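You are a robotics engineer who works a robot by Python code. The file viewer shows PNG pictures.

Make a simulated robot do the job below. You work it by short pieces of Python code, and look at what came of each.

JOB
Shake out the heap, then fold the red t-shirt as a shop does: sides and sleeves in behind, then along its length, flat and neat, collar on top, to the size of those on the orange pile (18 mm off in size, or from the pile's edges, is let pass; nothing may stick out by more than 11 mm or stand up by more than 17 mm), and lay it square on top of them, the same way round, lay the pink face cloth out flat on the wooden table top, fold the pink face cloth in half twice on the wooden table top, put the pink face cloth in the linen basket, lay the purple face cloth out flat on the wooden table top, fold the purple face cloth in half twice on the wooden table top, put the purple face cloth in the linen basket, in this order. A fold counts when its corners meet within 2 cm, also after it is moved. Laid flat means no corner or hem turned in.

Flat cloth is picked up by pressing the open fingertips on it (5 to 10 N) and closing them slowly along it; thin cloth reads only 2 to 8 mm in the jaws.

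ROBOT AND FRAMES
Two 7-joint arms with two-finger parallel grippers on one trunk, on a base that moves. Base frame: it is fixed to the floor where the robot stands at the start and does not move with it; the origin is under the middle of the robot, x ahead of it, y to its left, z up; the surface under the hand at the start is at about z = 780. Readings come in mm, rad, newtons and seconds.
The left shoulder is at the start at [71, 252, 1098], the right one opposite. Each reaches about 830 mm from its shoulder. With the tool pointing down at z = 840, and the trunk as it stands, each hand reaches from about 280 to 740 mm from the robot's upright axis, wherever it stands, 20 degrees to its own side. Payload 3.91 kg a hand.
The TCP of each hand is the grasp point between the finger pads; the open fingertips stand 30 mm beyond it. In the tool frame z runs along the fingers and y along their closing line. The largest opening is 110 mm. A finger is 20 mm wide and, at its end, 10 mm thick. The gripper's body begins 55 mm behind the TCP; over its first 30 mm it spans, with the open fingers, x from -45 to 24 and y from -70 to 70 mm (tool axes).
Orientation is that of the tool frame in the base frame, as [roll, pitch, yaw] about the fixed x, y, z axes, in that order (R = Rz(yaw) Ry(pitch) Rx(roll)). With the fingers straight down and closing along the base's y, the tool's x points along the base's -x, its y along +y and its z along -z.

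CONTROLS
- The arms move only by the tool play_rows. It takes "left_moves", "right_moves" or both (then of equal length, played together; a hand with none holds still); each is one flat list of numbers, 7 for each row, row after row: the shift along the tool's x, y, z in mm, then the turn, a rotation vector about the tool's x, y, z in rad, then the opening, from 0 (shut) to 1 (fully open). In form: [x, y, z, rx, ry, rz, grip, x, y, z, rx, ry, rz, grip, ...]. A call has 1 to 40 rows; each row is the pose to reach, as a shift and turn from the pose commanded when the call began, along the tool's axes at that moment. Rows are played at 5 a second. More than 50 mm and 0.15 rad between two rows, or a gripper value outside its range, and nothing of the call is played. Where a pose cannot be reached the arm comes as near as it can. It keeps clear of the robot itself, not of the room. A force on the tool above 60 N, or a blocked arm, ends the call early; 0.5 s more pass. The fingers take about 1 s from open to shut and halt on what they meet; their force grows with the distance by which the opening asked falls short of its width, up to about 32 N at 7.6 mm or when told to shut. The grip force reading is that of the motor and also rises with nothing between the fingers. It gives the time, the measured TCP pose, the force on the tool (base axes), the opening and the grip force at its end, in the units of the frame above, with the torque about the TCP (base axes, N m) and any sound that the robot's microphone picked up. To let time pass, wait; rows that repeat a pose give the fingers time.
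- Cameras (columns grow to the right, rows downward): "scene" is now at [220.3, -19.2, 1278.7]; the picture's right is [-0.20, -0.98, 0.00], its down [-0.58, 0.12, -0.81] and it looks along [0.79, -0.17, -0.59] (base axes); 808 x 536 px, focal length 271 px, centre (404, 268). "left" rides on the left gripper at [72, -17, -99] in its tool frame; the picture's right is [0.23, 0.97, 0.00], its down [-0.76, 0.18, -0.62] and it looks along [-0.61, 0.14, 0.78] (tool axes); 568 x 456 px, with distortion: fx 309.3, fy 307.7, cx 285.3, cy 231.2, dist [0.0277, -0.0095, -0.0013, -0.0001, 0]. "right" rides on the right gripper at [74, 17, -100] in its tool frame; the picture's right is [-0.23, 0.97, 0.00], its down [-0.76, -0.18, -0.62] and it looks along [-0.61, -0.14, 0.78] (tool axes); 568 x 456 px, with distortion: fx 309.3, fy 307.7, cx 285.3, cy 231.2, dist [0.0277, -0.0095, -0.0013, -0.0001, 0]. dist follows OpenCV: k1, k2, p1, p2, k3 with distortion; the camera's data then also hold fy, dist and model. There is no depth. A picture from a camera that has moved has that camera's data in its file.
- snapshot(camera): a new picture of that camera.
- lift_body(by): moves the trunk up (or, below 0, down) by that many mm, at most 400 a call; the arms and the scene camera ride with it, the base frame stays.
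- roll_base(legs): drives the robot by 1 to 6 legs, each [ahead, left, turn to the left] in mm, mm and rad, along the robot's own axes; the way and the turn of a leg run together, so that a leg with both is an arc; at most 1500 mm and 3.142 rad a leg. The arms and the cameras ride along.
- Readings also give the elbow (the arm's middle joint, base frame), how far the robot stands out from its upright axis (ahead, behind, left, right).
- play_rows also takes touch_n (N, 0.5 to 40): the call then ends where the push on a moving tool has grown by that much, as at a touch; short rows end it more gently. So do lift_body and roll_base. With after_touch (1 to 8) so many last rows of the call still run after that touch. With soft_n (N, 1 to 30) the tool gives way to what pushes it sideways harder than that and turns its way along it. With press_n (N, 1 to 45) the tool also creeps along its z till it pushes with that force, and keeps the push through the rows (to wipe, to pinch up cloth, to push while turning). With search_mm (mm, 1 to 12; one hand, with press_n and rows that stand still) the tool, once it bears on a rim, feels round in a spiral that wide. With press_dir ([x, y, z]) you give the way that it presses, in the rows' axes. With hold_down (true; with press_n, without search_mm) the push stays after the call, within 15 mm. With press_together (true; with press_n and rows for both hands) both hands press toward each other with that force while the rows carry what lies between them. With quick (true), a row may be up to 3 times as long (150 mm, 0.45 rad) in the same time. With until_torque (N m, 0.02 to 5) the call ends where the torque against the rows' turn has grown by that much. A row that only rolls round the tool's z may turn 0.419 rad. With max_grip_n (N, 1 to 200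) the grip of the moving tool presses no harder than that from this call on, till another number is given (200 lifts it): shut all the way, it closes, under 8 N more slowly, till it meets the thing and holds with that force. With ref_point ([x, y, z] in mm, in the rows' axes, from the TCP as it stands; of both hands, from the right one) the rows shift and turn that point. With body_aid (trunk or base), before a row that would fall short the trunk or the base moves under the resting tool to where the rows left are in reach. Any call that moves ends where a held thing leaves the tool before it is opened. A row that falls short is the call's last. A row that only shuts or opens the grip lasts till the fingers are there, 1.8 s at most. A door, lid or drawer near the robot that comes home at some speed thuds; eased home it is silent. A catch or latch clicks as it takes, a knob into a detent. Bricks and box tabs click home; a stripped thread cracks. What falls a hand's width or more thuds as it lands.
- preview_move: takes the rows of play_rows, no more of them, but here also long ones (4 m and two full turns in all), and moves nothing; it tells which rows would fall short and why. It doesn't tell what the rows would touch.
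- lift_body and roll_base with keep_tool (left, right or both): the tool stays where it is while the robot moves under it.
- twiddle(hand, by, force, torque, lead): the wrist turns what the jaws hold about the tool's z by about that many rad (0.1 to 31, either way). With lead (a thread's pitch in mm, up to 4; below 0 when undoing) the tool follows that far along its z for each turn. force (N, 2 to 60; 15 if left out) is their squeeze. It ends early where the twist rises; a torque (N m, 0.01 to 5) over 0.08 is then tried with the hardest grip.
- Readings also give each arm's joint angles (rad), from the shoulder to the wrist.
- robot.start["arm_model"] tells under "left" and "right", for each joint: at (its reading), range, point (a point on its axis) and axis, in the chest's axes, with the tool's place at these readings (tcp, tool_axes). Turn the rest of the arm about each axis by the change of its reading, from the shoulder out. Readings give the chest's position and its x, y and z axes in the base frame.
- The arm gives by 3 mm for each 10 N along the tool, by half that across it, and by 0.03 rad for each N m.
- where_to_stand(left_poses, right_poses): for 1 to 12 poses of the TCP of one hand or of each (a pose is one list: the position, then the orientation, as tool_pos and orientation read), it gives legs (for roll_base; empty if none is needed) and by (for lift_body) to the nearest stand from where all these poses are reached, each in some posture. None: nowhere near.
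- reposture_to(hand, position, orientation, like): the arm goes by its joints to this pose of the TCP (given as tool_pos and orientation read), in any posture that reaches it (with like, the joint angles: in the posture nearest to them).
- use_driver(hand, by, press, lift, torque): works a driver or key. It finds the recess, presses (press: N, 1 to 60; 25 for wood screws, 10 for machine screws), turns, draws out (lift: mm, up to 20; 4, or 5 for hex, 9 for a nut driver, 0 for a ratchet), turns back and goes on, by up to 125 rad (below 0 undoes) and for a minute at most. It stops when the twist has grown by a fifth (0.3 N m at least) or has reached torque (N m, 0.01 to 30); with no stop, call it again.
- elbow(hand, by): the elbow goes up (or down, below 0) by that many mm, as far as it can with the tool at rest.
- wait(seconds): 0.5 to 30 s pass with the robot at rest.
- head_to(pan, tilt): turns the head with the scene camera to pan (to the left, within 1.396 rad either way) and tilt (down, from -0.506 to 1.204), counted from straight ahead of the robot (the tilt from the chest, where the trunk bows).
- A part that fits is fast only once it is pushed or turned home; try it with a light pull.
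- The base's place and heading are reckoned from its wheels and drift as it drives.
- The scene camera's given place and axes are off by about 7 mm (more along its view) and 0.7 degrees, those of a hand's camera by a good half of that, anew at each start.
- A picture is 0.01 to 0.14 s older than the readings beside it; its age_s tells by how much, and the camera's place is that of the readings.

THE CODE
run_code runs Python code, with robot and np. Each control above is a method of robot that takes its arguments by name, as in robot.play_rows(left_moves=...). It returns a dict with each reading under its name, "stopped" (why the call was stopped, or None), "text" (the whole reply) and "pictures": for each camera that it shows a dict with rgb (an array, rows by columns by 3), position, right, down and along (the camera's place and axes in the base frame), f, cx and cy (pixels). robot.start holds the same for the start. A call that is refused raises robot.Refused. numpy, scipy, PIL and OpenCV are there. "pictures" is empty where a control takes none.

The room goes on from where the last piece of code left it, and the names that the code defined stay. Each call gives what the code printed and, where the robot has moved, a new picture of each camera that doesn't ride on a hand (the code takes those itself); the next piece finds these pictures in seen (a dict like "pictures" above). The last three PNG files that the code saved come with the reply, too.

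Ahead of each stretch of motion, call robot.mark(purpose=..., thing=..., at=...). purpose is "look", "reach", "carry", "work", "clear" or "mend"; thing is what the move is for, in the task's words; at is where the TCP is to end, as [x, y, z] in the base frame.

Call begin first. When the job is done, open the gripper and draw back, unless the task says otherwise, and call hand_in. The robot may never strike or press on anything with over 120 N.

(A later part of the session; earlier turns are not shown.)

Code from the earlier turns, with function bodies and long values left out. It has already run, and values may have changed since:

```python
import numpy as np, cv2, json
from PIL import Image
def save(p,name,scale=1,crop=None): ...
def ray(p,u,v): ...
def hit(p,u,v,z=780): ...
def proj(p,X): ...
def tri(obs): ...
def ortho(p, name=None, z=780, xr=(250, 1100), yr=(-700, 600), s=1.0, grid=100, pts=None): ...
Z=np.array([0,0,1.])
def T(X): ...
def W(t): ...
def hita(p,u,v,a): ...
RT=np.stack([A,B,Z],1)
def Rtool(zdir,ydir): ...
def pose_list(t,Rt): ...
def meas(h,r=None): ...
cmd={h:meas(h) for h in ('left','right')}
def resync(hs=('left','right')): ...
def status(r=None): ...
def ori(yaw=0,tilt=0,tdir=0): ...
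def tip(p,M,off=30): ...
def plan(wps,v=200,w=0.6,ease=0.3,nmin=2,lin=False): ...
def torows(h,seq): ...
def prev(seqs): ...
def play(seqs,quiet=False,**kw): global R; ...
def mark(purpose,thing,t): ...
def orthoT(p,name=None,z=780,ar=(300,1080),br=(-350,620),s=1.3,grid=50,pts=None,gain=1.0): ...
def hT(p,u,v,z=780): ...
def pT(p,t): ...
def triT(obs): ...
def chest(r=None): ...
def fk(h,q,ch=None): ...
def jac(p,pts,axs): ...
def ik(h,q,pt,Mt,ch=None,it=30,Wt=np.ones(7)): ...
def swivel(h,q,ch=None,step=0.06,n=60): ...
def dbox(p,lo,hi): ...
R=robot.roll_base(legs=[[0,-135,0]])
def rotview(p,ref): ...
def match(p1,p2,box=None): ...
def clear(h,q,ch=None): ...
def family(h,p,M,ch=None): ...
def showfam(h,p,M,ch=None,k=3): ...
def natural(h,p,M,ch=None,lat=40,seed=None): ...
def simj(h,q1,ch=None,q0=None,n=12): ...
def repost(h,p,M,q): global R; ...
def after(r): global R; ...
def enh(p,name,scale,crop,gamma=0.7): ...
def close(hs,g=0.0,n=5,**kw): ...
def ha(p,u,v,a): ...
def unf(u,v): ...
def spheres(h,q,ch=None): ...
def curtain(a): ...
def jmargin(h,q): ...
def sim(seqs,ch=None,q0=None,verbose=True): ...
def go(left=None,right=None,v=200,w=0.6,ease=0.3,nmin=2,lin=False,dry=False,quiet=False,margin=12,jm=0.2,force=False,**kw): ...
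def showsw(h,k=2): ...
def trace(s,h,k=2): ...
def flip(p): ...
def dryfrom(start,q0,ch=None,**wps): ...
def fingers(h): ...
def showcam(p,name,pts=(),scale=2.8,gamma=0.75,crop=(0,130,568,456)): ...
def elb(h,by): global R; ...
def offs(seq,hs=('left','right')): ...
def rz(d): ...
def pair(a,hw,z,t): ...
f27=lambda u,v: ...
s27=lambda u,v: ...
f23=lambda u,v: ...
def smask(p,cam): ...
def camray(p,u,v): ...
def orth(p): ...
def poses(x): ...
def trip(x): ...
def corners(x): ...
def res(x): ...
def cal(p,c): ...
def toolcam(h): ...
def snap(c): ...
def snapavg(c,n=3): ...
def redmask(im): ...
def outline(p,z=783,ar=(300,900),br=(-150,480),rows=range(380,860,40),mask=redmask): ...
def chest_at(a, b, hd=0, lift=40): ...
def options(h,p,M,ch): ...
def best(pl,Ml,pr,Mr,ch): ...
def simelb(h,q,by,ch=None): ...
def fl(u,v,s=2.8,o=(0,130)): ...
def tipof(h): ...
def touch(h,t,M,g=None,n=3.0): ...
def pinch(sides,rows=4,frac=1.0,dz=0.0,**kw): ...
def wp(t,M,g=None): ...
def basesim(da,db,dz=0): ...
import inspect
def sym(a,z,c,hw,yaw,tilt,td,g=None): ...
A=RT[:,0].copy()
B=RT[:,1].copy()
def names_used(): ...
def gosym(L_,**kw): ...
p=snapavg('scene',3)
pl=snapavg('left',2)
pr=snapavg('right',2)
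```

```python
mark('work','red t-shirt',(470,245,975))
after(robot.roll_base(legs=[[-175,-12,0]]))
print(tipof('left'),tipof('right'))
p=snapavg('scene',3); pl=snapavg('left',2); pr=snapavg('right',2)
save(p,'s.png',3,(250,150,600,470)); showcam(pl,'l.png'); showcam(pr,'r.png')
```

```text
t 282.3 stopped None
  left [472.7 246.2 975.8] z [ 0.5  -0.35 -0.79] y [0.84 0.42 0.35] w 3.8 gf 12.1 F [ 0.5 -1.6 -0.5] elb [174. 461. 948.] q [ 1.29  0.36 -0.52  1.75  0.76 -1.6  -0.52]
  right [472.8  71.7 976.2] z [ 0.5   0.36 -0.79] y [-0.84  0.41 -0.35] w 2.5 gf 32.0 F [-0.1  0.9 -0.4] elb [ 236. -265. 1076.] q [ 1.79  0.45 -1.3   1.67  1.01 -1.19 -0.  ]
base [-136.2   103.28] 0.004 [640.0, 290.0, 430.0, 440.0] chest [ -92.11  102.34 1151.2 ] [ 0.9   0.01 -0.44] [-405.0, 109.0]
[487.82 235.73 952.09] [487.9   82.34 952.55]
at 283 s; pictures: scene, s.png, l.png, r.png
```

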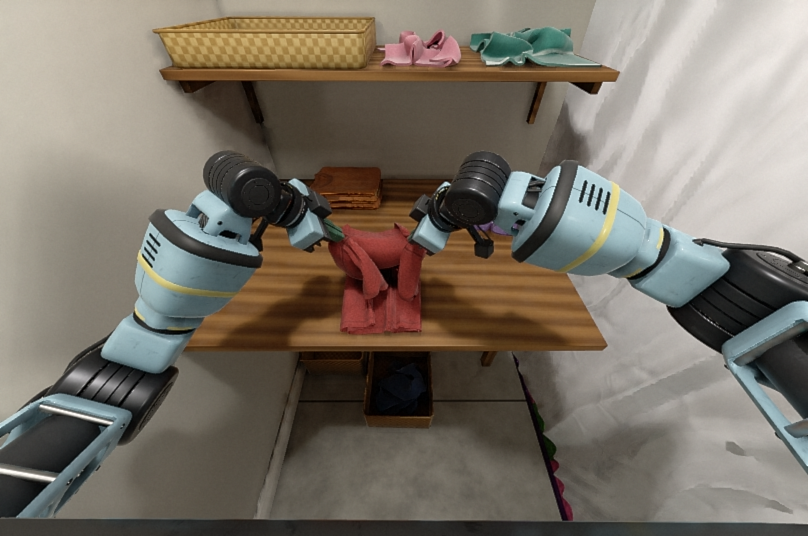

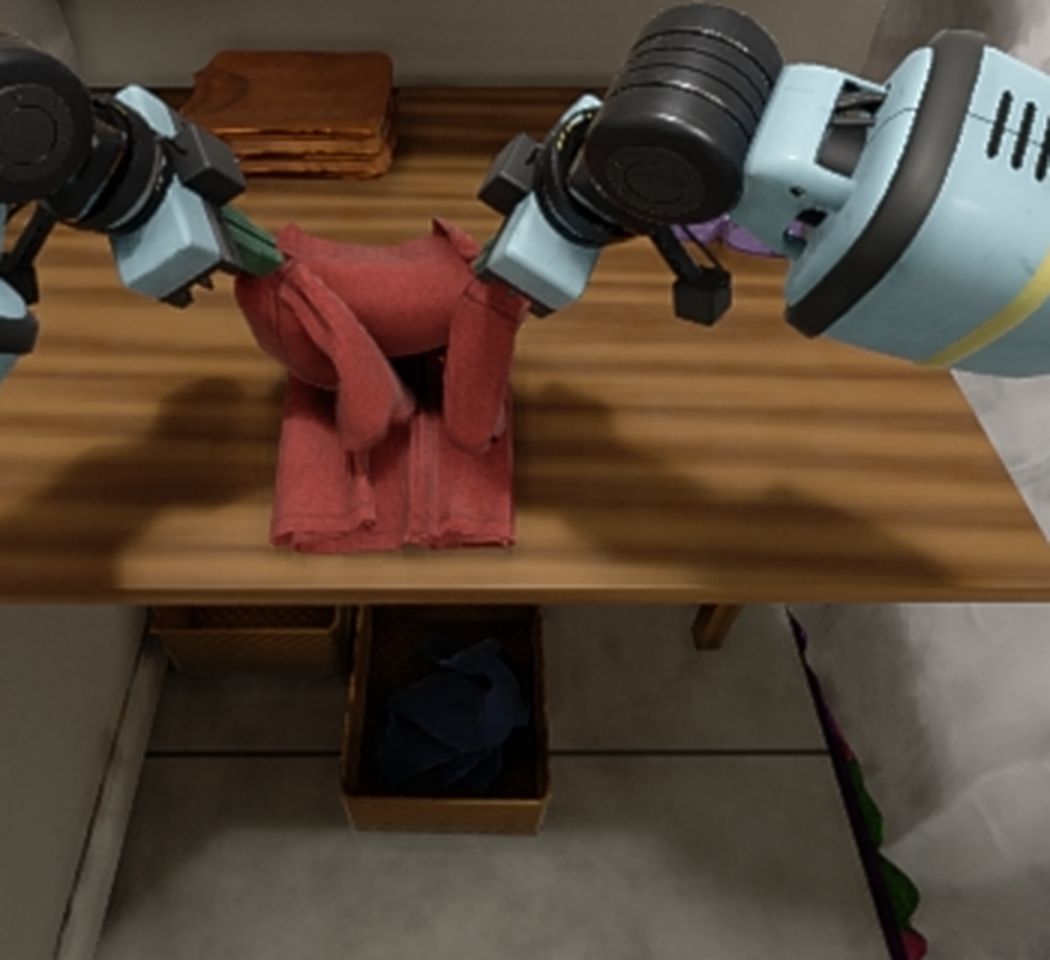

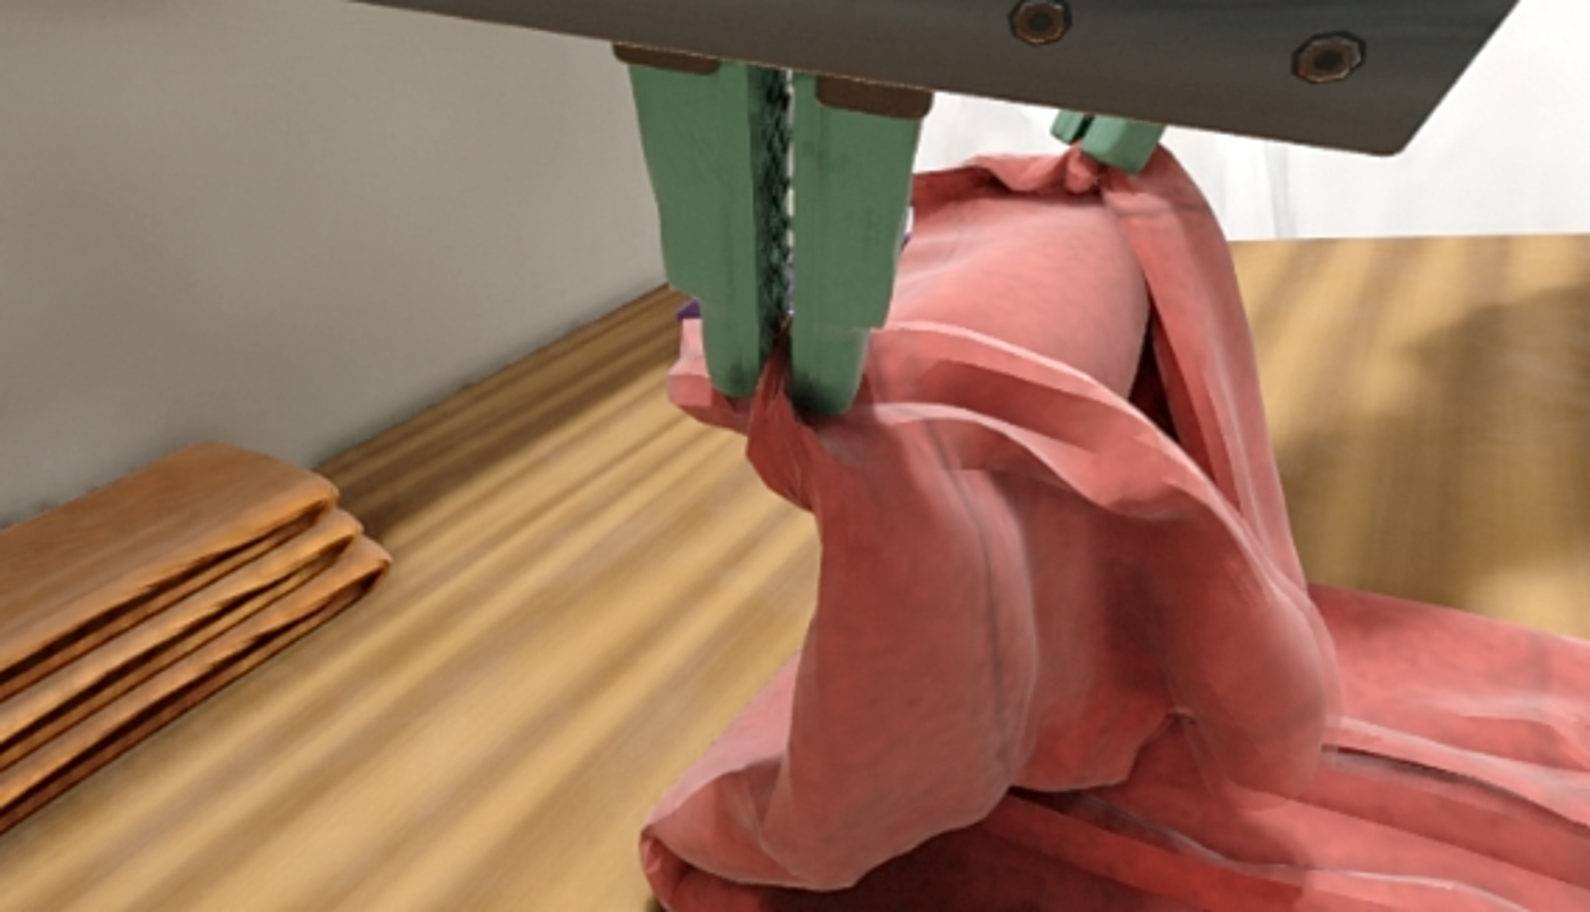

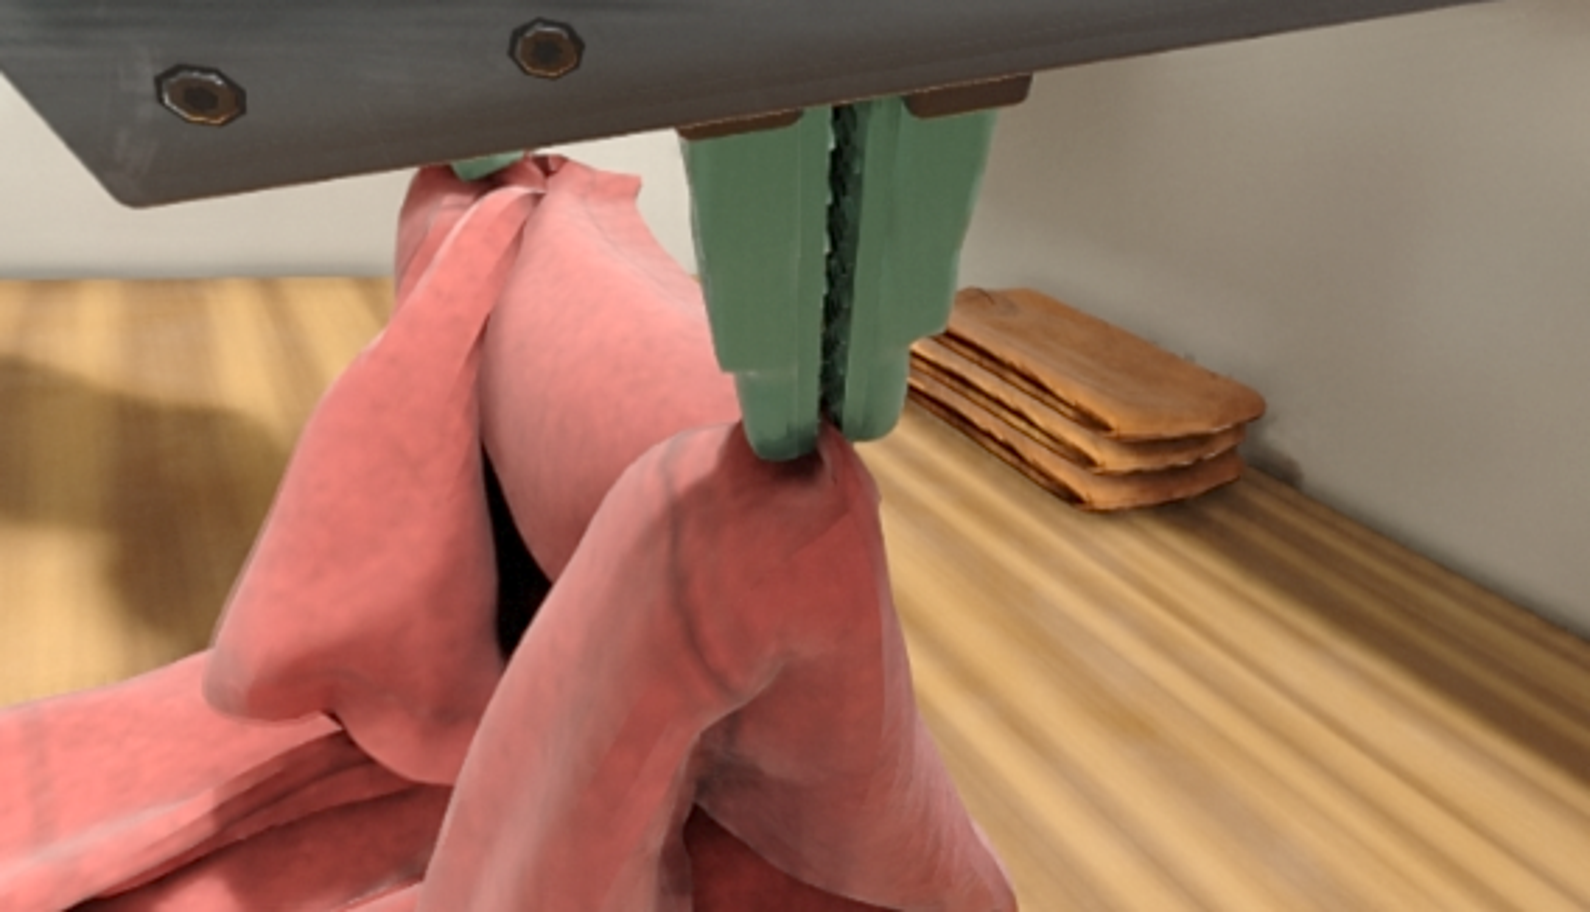

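```python
mark('work','red t-shirt',(470,245,955))
gosym([sym(492,935,158,75,30,40,30)],v=80)
p=snapavg('scene',3); pl=snapavg('left',2); pr=snapavg('right',2)
save(p,'s.png',4,(280,180,500,370)); showcam(pl,'l.png'); showcam(pr,'r.png')
```

```text
sim left ikerr 0.2 jm 0.39 j6 {'wall': (60, 'elbow')} q [ 1.17  0.24 -0.4   1.78  0.56 -1.61  0.05] elb [158. 424. 915.]
  sim right ikerr 0.1 jm 0.75 j6 {} q [ 1.66  0.41 -1.2   1.68  0.83 -1.25  0.67] elb [ 228. -255. 1039.]
  arm-arm 84
left joints allow a turn about the tool's z of: [3.665, -2.094]|right joints allow a turn about the tool's z of: [3.142, -4.538]|stops so far: 4
t 285.8 stopped None
  left [475.1 242.3 957.7] z [ 0.56 -0.32 -0.76] y [ 0.5   0.87 -0.  ] w 3.8 gf 12.3 F [ 0.5 -1.3 -0.5] elb [158. 425. 914.] q [ 1.17  0.24 -0.4   1.78  0.56 -1.61  0.05]
  right [476.7  73.2 957.4] z [ 0.56  0.32 -0.76] y [-0.5   0.87 -0.  ] w 2.5 gf 32.3 F [ 0.2  0.2 -0.3] elb [ 227. -253. 1035.] q [ 1.65  0.41 -1.18  1.68  0.82 -1.26  0.66]
at 286 s; pictures: scene, s.png, l.png, r.png
```

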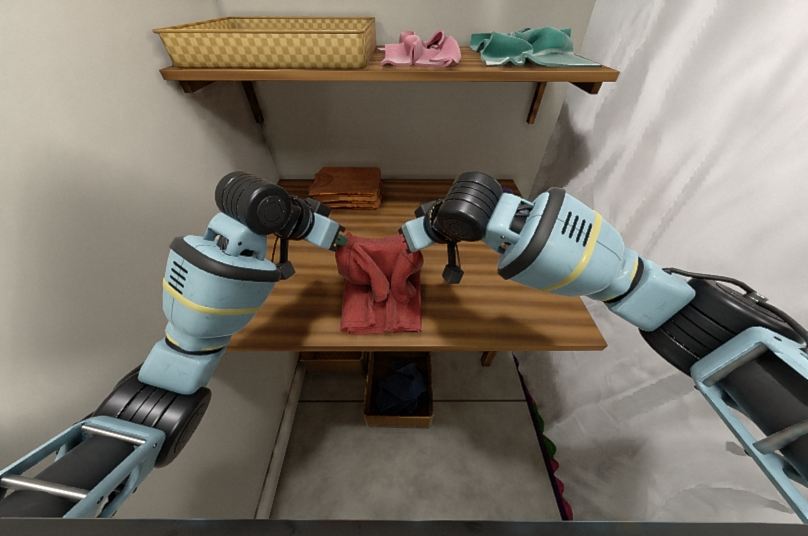

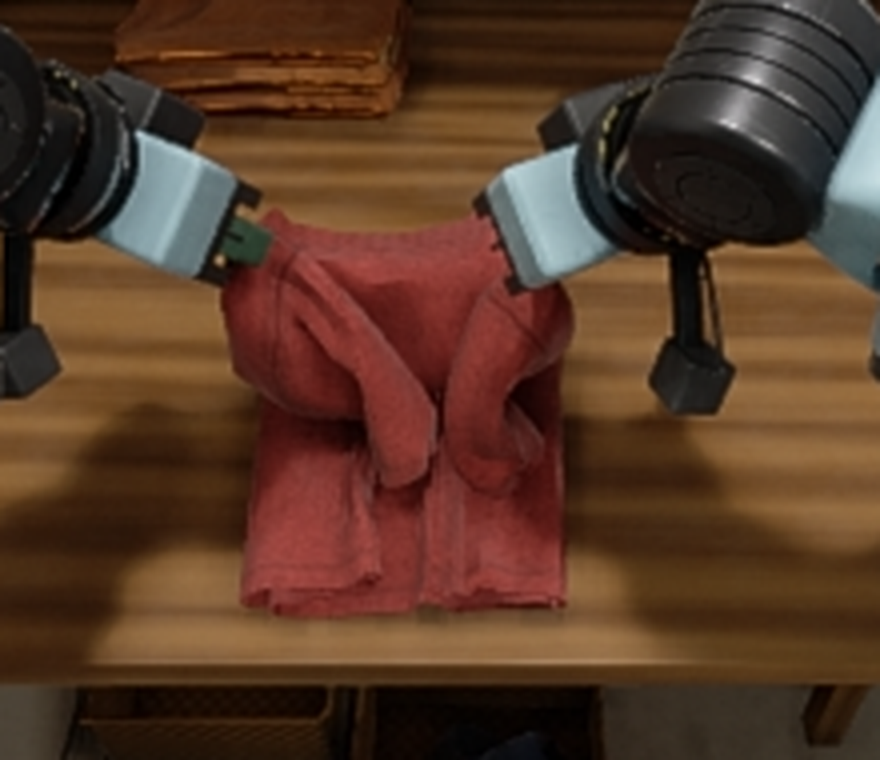

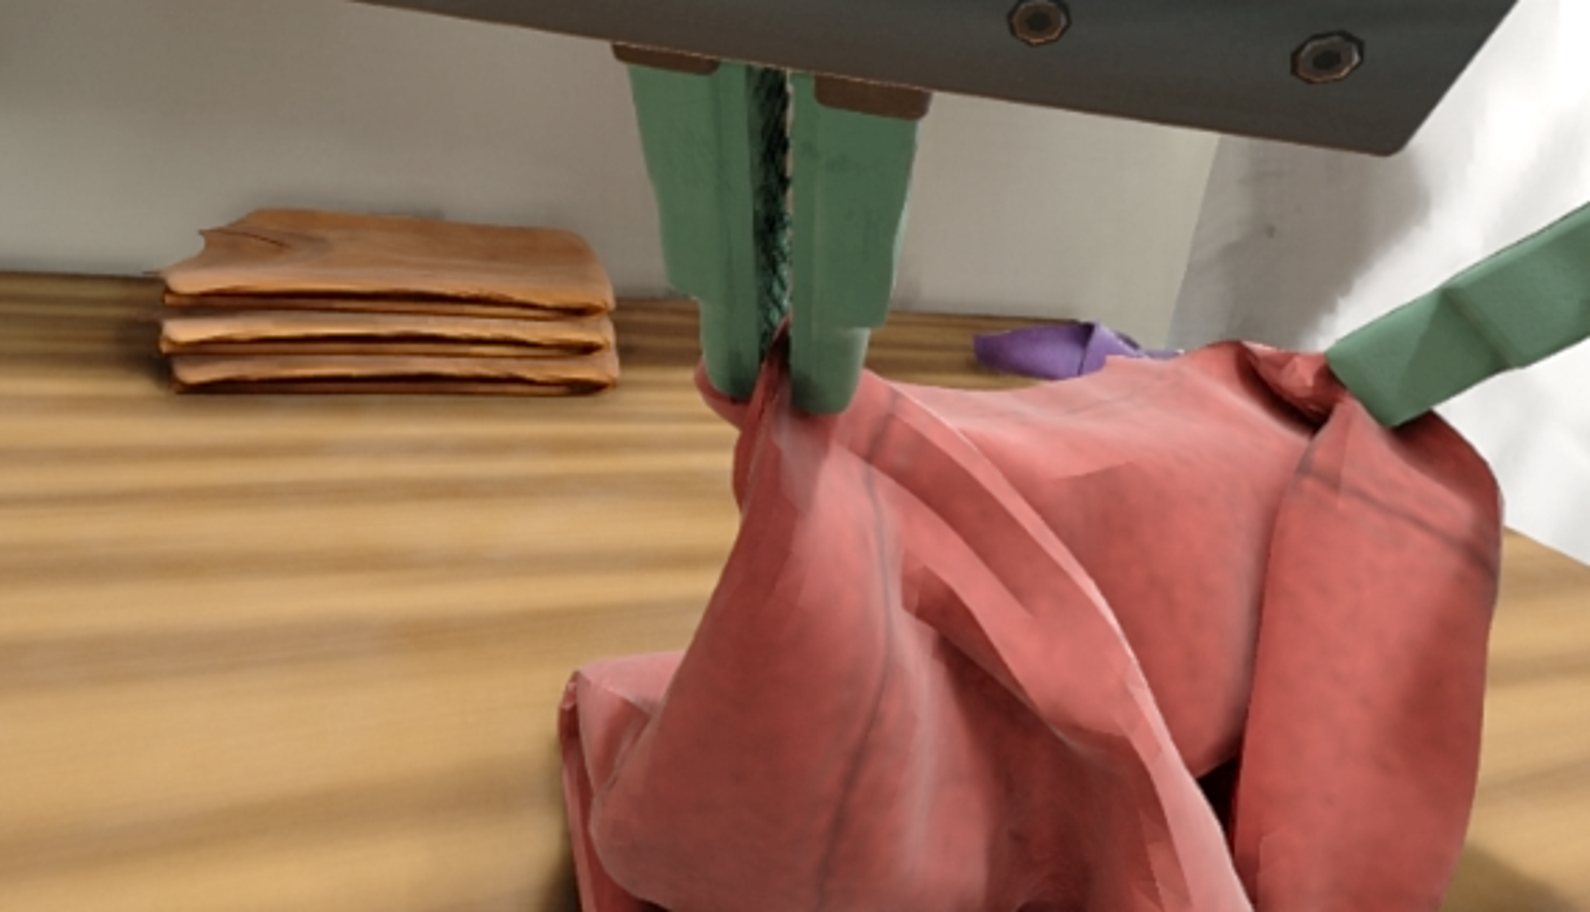

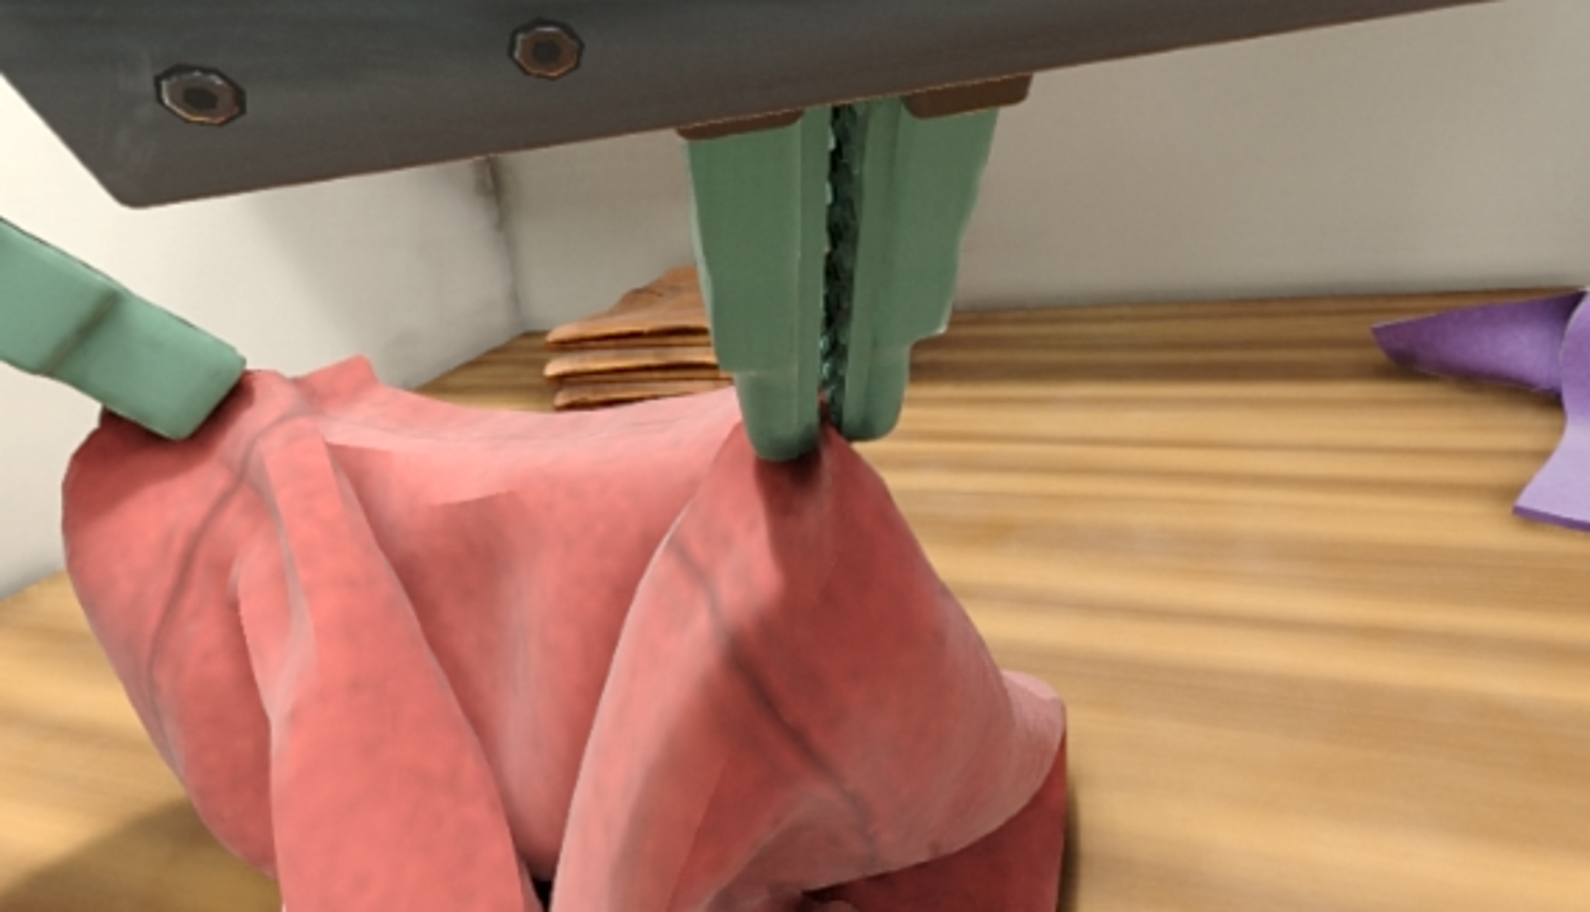

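```python
o1=orthoT(p,None,786,(320,660),(20,300),3,20,gain=1.5)
mark('work','red t-shirt',(385,235,860))
gosym([sym(455,895,156,75,30,40,30),sym(412,852,153,75,48,40,32)],v=80)
p=snapavg('scene',3); pl=snapavg('left',2); pr=snapavg('right',2)
Image.fromarray(np.hstack([o1,orthoT(p,None,786,(320,660),(20,300),3,20,gain=1.5)])).save('o.png'); showcam(pl,'l.png'); showcam(pr,'r.png')
```

```text
sim left ikerr 0.1 jm 0.4 j6 {'wall': (51, 'elbow')} q [ 0.9   0.39 -0.5   2.02  0.54 -1.47 -0.13] elb [ 80. 469. 870.]
  sim right ikerr 0.0 jm 0.68 j4 {} q [ 1.52  0.53 -1.35  1.94  0.63 -1.19  0.58] elb [ 197. -290. 1000.]
  arm-arm 84
left joints allow a turn about the tool's z of: [4.538, -1.92]|right joints allow a turn about the tool's z of: [3.491, -4.712]|stops so far: 4
t 289.0 stopped None
  left [395.7 238.2 874.7] z [ 0.54 -0.35 -0.77] y [0.69 0.7  0.17] w 3.8 gf 11.6 F [ 0.7 -1.4 -0.3] elb [ 79. 470. 871.] q [ 0.9   0.39 -0.5   2.02  0.55 -1.46 -0.14]
  right [396.9  67.5 875. ] z [ 0.54  0.34 -0.77] y [-0.69  0.7  -0.18] w 2.5 gf 32.8 F [-0.   0.6 -0.4] elb [ 197. -290. 1001.] q [ 1.52  0.53 -1.35  1.93  0.64 -1.19  0.58]
at 290 s; pictures: scene, o.png, l.png, r.png
```

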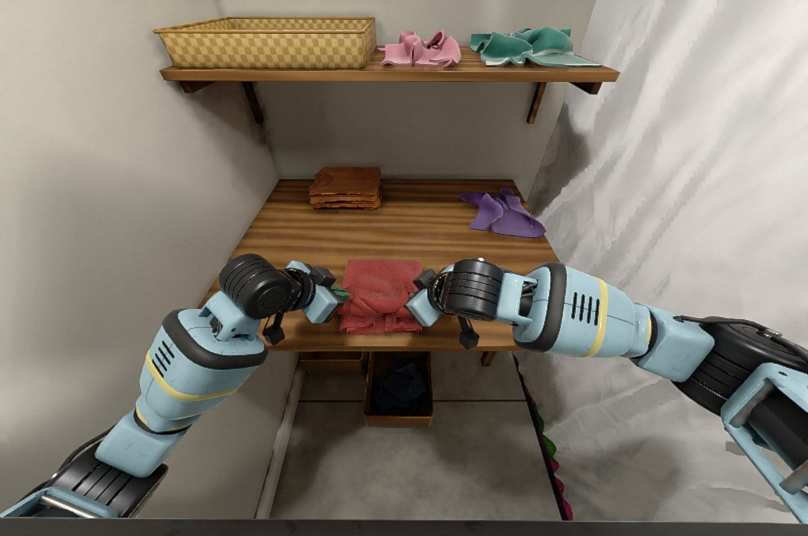

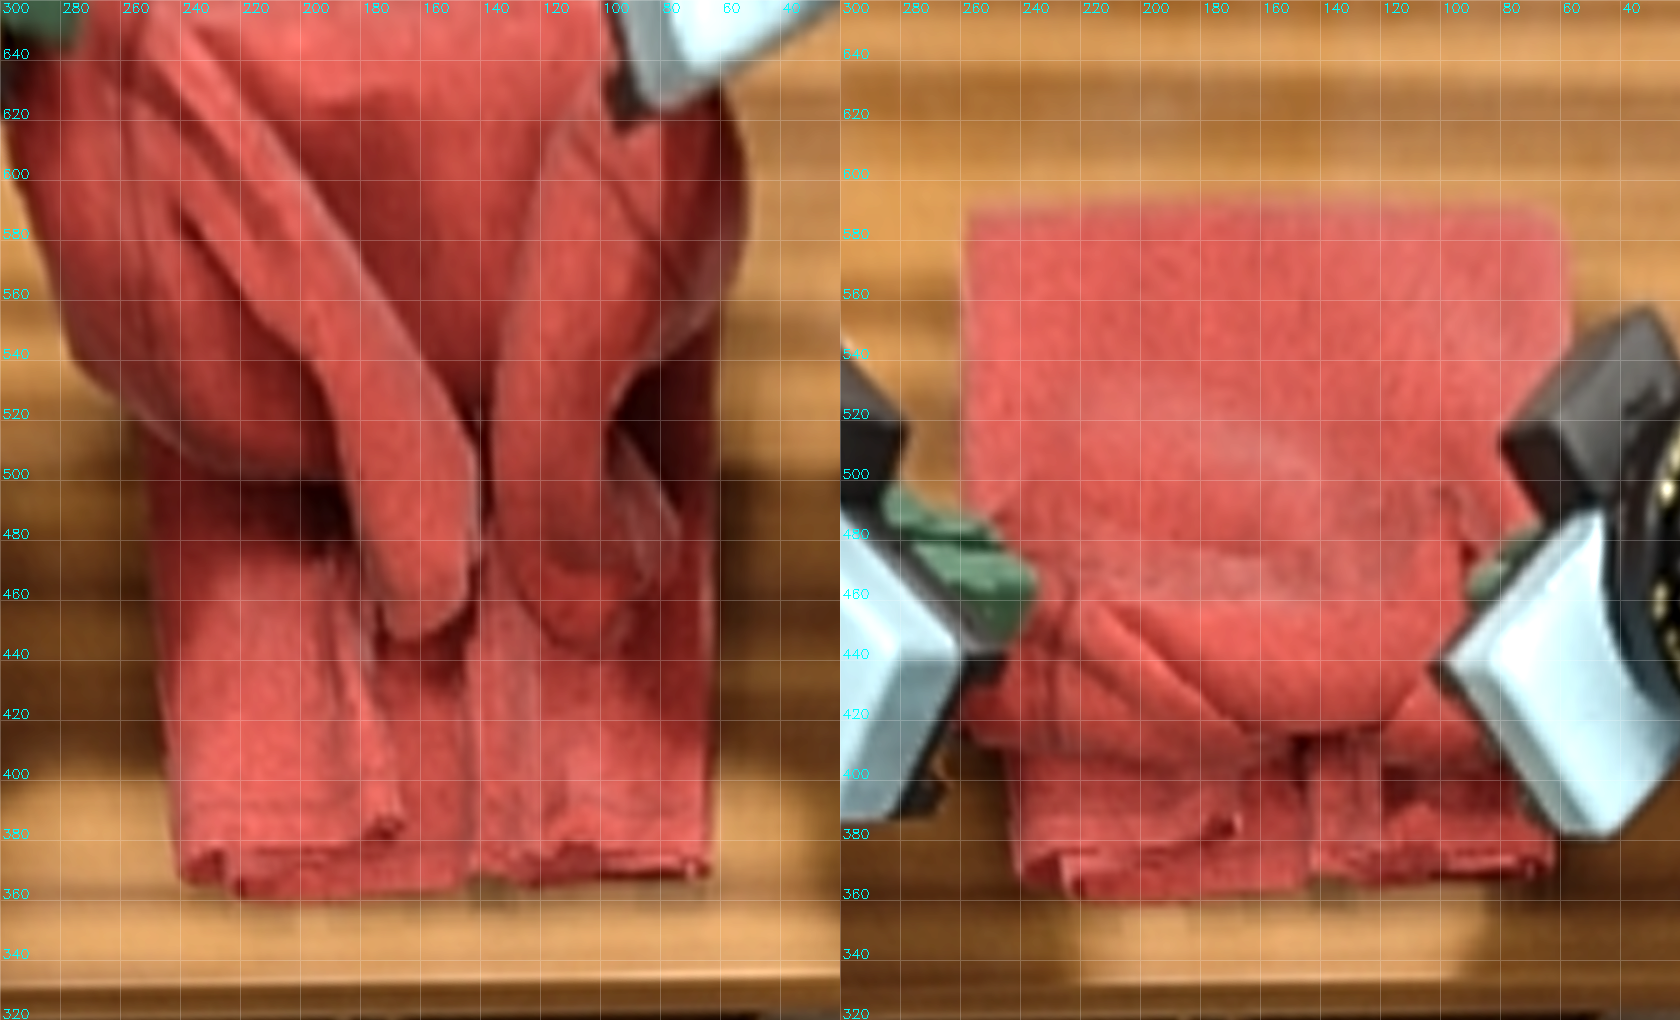

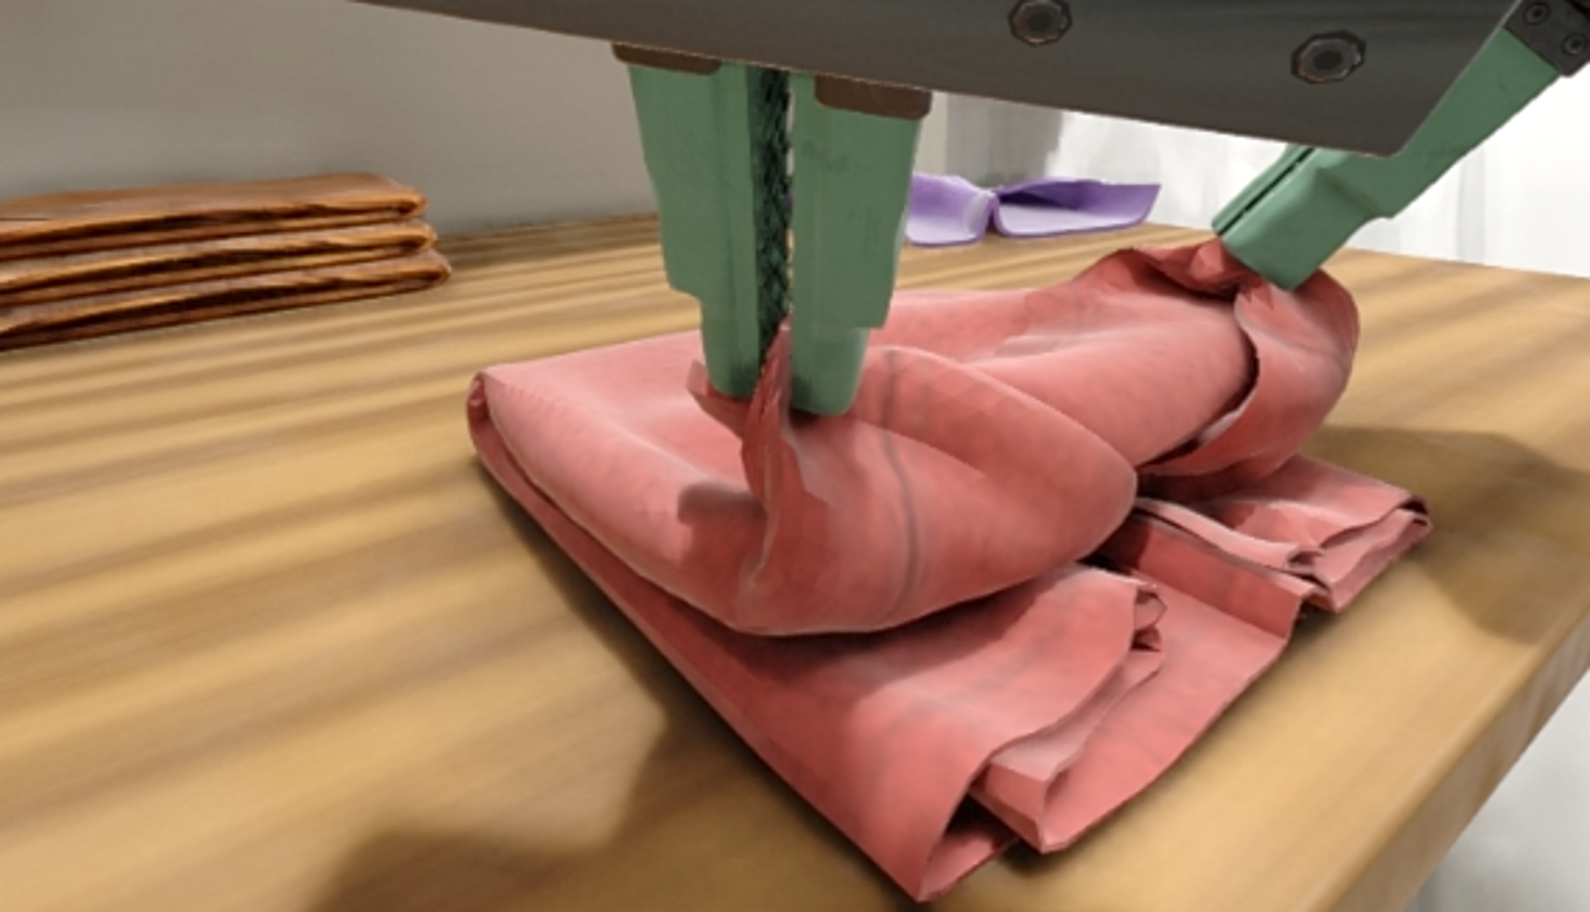

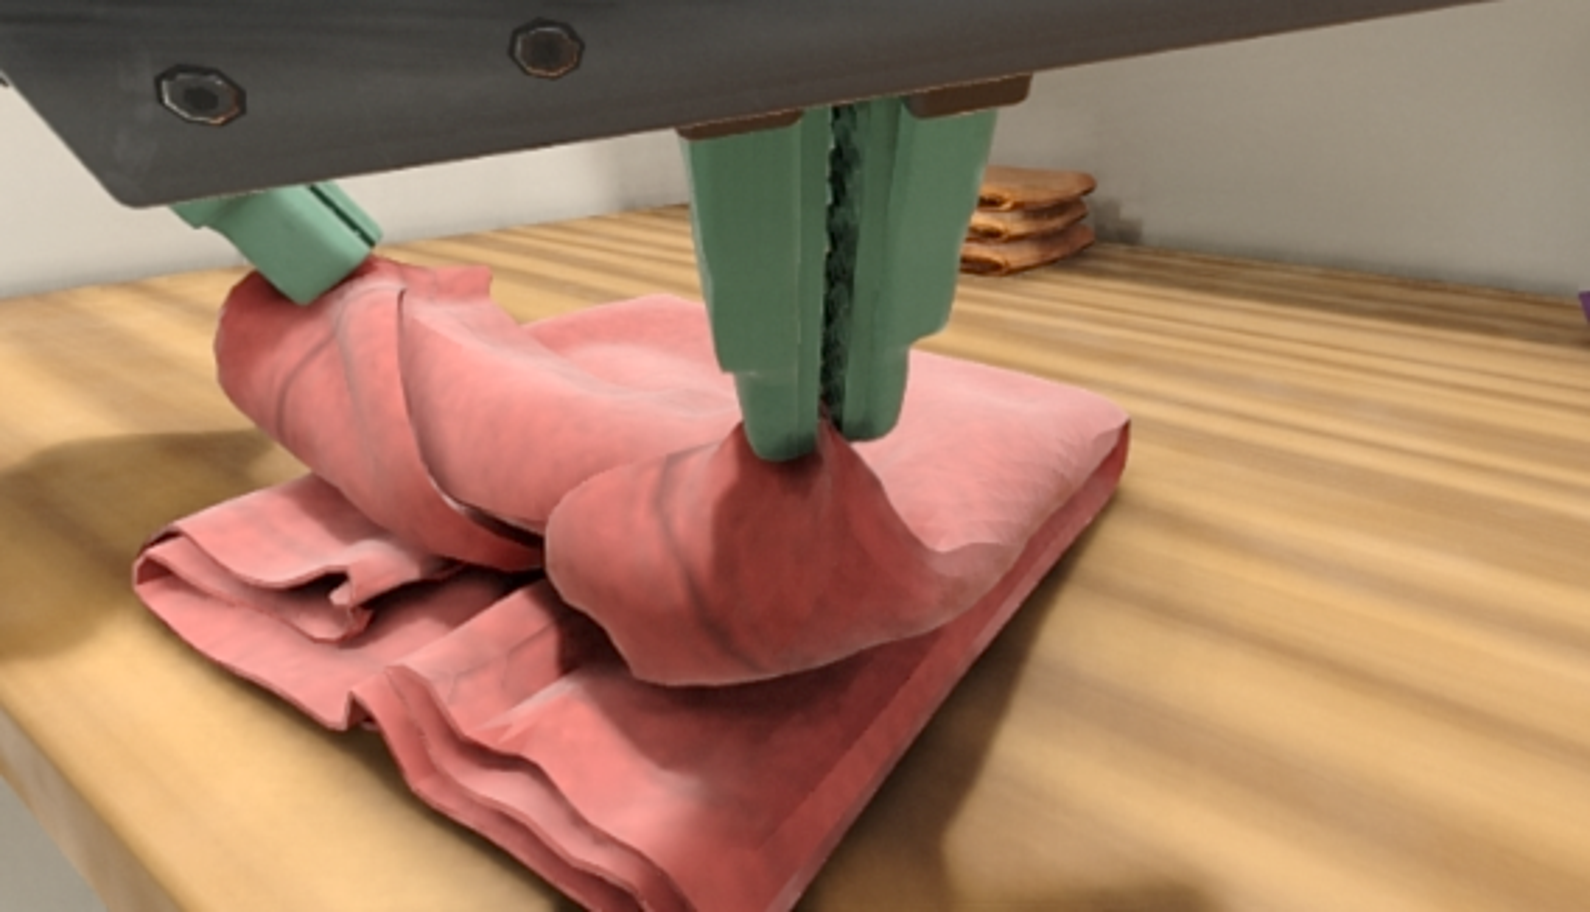

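```python
for yw,tl_,td in ((90,68,12),(95,60,20),(100,65,25)):
    s=gosym([sym(394,836,153,75,70,52,25),sym(372,814,152,76,yw,tl_,td)],v=80,dry=True)
```

```text
sim left ikerr 0.2 jm 0.45 j4 {'wall': (10, 'elbow'), 'table': (67, 'body')} q [ 0.58  0.54 -0.79  2.14 -0.38 -0.94 -0.44] elb [-20. 508. 851.]
  sim right ikerr 0.2 jm 0.55 j4 {'table': (67, 'body')} q [ 1.44  0.46 -1.79  2.02 -0.32 -1.43  0.33] elb [ 185. -267.  964.]
  arm-arm 96
11 rows: every row is in reach
  sim left ikerr 0.2 jm 0.44 j4 {'wall': (-12, 'elbow'), 'table': (72, 'body')} q [ 0.69  0.63 -0.79  2.17 -0.03 -0.97 -0.56] elb [  6. 534. 873.]
  sim right ikerr 0.2 jm 0.54 j4 {'table': (72, 'body')} q [ 1.5   0.54 -1.75  2.07 -0.12 -1.25  0.25] elb [ 187. -291.  986.]
  arm-arm 96
10 rows: every row is in reach
  sim left ikerr 0.2 jm 0.45 j4 {'wall': (-25, 'elbow'), 'table': (62, 'cam')} q [ 0.64  0.67 -0.76  2.15 -0.04 -0.77 -0.59] elb [ -8. 546. 878.]
  sim right ikerr 0.2 jm 0.54 j4 {'table': (62, 'cam')} q [ 1.47  0.59 -1.76  2.07 -0.26 -1.12  0.26] elb [ 175. -307.  981.]
  arm-arm 96
11 rows: every row is in reach
at 293 s; pictures: scene
```

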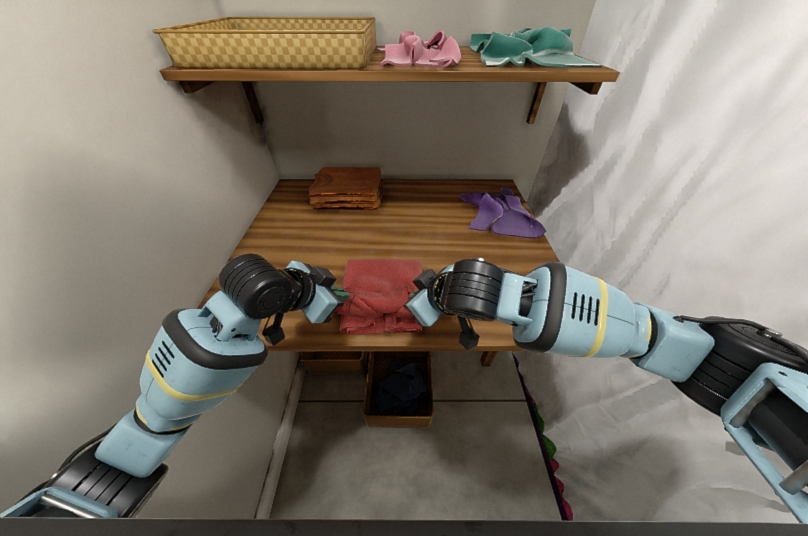

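```python
for da,db,el_ in ((-90,0,0),(-90,-20,0),(0,0,-15),(-90,0,-12),(-130,0,0)):
    print('==',da,db,el_)
    ch,q0=basesim(da,db)
    if el_: q0['left']=simelb('left',q0['left'],el_,ch); print(fk('left',q0['left'],ch)[2][3].round())
    L_=[sym(394,836,153,75,70,52,25),sym(372,814,152,76,92,68,12),sym(320,835,152,80,92,68,12)]
    dryfrom(dict(cmd),q0,ch,left=[x[0] for x in L_],right=[x[1] for x in L_])
```

```text
== -90 0 0
  sim left ikerr 0.2 jm 0.52 j4 {'wall': (20, 'elbow'), 'table': (63, 'body')} q [ 0.68  0.51 -0.75  2.09 -0.26 -0.95 -0.55] elb [-80. 501. 855.]
  sim right ikerr 0.2 jm 0.64 j4 {'table': (63, 'body')} q [ 1.46  0.48 -1.69  1.98 -0.25 -1.34  0.22] elb [  99. -273.  974.]
  arm-arm 96
--
== -90 -20 0
  sim left ikerr 0.2 jm 0.51 j4 {'wall': (30, 'elbow'), 'table': (63, 'body')} q [ 0.64  0.54 -0.68  2.11 -0.22 -0.91 -0.59] elb [-91. 491. 857.]
  sim right ikerr 0.2 jm 0.64 j6 {'table': (63, 'body')} q [ 1.49  0.41 -1.72  1.94 -0.23 -1.37  0.24] elb [ 109. -273.  976.]
  arm-arm 96
--
== 0 0 -15
[ 70. 439. 855.]
  sim left ikerr 0.2 jm 0.29 j4 {'wall': (19, 'elbow'), 'table': (63, 'body')} q [ 0.39  0.51 -0.7   2.33 -0.42 -0.98 -0.59] elb [-75. 501. 843.]
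  sim right ikerr 0.1 jm 0.41 j6 {'table': (63, 'body')} q [ 1.42  0.47 -1.82  2.19 -0.36 -1.6   0.26] elb [ 180. -270.  959.]
  arm-arm 97
--
== -90 0 -12
[ 38. 415. 886.]
  sim left ikerr 0.2 jm 0.52 j4 {'wall': (44, 'elbow'), 'table': (63, 'body')} q [ 0.6   0.43 -0.64  2.09 -0.23 -0.92 -0.69] elb [-99. 477. 839.]
  sim right ikerr 0.2 jm 0.64 j4 {'table': (63, 'body')} q [ 1.46  0.48 -1.69  1.98 -0.25 -1.34  0.22] elb [  99. -273.  974.]
  arm-arm 96
--
== -130 0 0
  sim left ikerr 0.2 jm 0.65 j4 {'wall': (33, 'elbow'), 'table': (63, 'body')} q [ 0.76  0.47 -0.73  1.97 -0.19 -0.9  -0.59] elb [-94. 488. 858.]
  sim right ikerr 0.2 jm 0.76 j4 {'table': (63, 'body')} q [ 1.48  0.46 -1.64  1.86 -0.21 -1.23  0.2 ] elb [  64. -268.  978.]
  arm-arm 96
--
at 293 s; pictures: none, as the robot has not moved
```

```python
mark('work','red t-shirt',(345,232,825))
after(robot.roll_base(legs=[[-110,-15,0]],keep_tool='both'))
print(tipof('left'),tipof('right'))
gosym([sym(394,836,153,75,70,52,25),sym(372,816,152,76,92,68,12)],v=80)
p=snapavg('scene',3); pl=snapavg('left',2); pr=snapavg('right',2)
orthoT(p,'o.png',805,(300,640),(20,300),3,20,gain=1.5); showcam(pl,'l.png'); showcam(pr,'r.png')
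```

```text
t 296.0 stopped None
  left [397.6 240.5 874.5] z [ 0.54 -0.34 -0.77] y [0.69 0.7  0.17] w 3.8 gf 11.6 F [ 0.5 -1.2 -0.4] elb [ 36. 431. 909.] q [ 1.13  0.31 -0.49  1.57  0.63 -1.32 -0.32]
  right [399.1  69.6 875.6] z [ 0.54  0.34 -0.77] y [-0.69  0.7  -0.18] w 2.5 gf 31.9 F [ 0.2  0.2 -0.2] elb [ 121. -249. 1019.] q [ 1.61  0.35 -1.32  1.45  0.8  -1.01  0.31]
base [-243.4    84.78] 0.013 [670.0, 290.0, 410.0, 410.0] chest [-199.69   87.1  1151.8 ] [ 0.9   0.01 -0.44] [-406.0, 109.0]
[413.89 230.21 851.52] [415.41  79.88 852.6 ]
  sim left ikerr 0.2 jm 0.7 j6 {'wall': (50, 'elbow'), 'table': (67, 'body')} q [ 0.8   0.45 -0.71  1.83 -0.17 -0.8  -0.61] elb [-61. 468. 860.]
  sim right ikerr 0.2 jm 0.76 j2 {'table': (67, 'body')} q [ 1.5   0.37 -1.67  1.68 -0.21 -1.15  0.24] elb [  98. -255.  979.]
  arm-arm 97
left joints allow a turn about the tool's z of: [4.014, -1.92]|right joints allow a turn about the tool's z of: [3.665, -4.014]|stops so far: 4
t 298.9 stopped None
  left [344.4 232.6 827.3] z [ 0.91 -0.19 -0.38] y [0.4  0.09 0.91] w 3.5 gf 11.8 F [ 0.6 -3.1  0.2] elb [-61. 468. 860.] q [ 0.8   0.45 -0.71  1.83 -0.17 -0.8  -0.6 ]
  right [345.1  70.3 827. ] z [ 0.91  0.19 -0.37] y [-0.4   0.09 -0.91] w 2.2 gf 31.7 F [-0.   0.9 -0.5] elb [  98. -254.  977.] q [ 1.49  0.37 -1.66  1.68 -0.21 -1.15  0.24]
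at 299 s; pictures: scene, o.png, l.png, r.png
```

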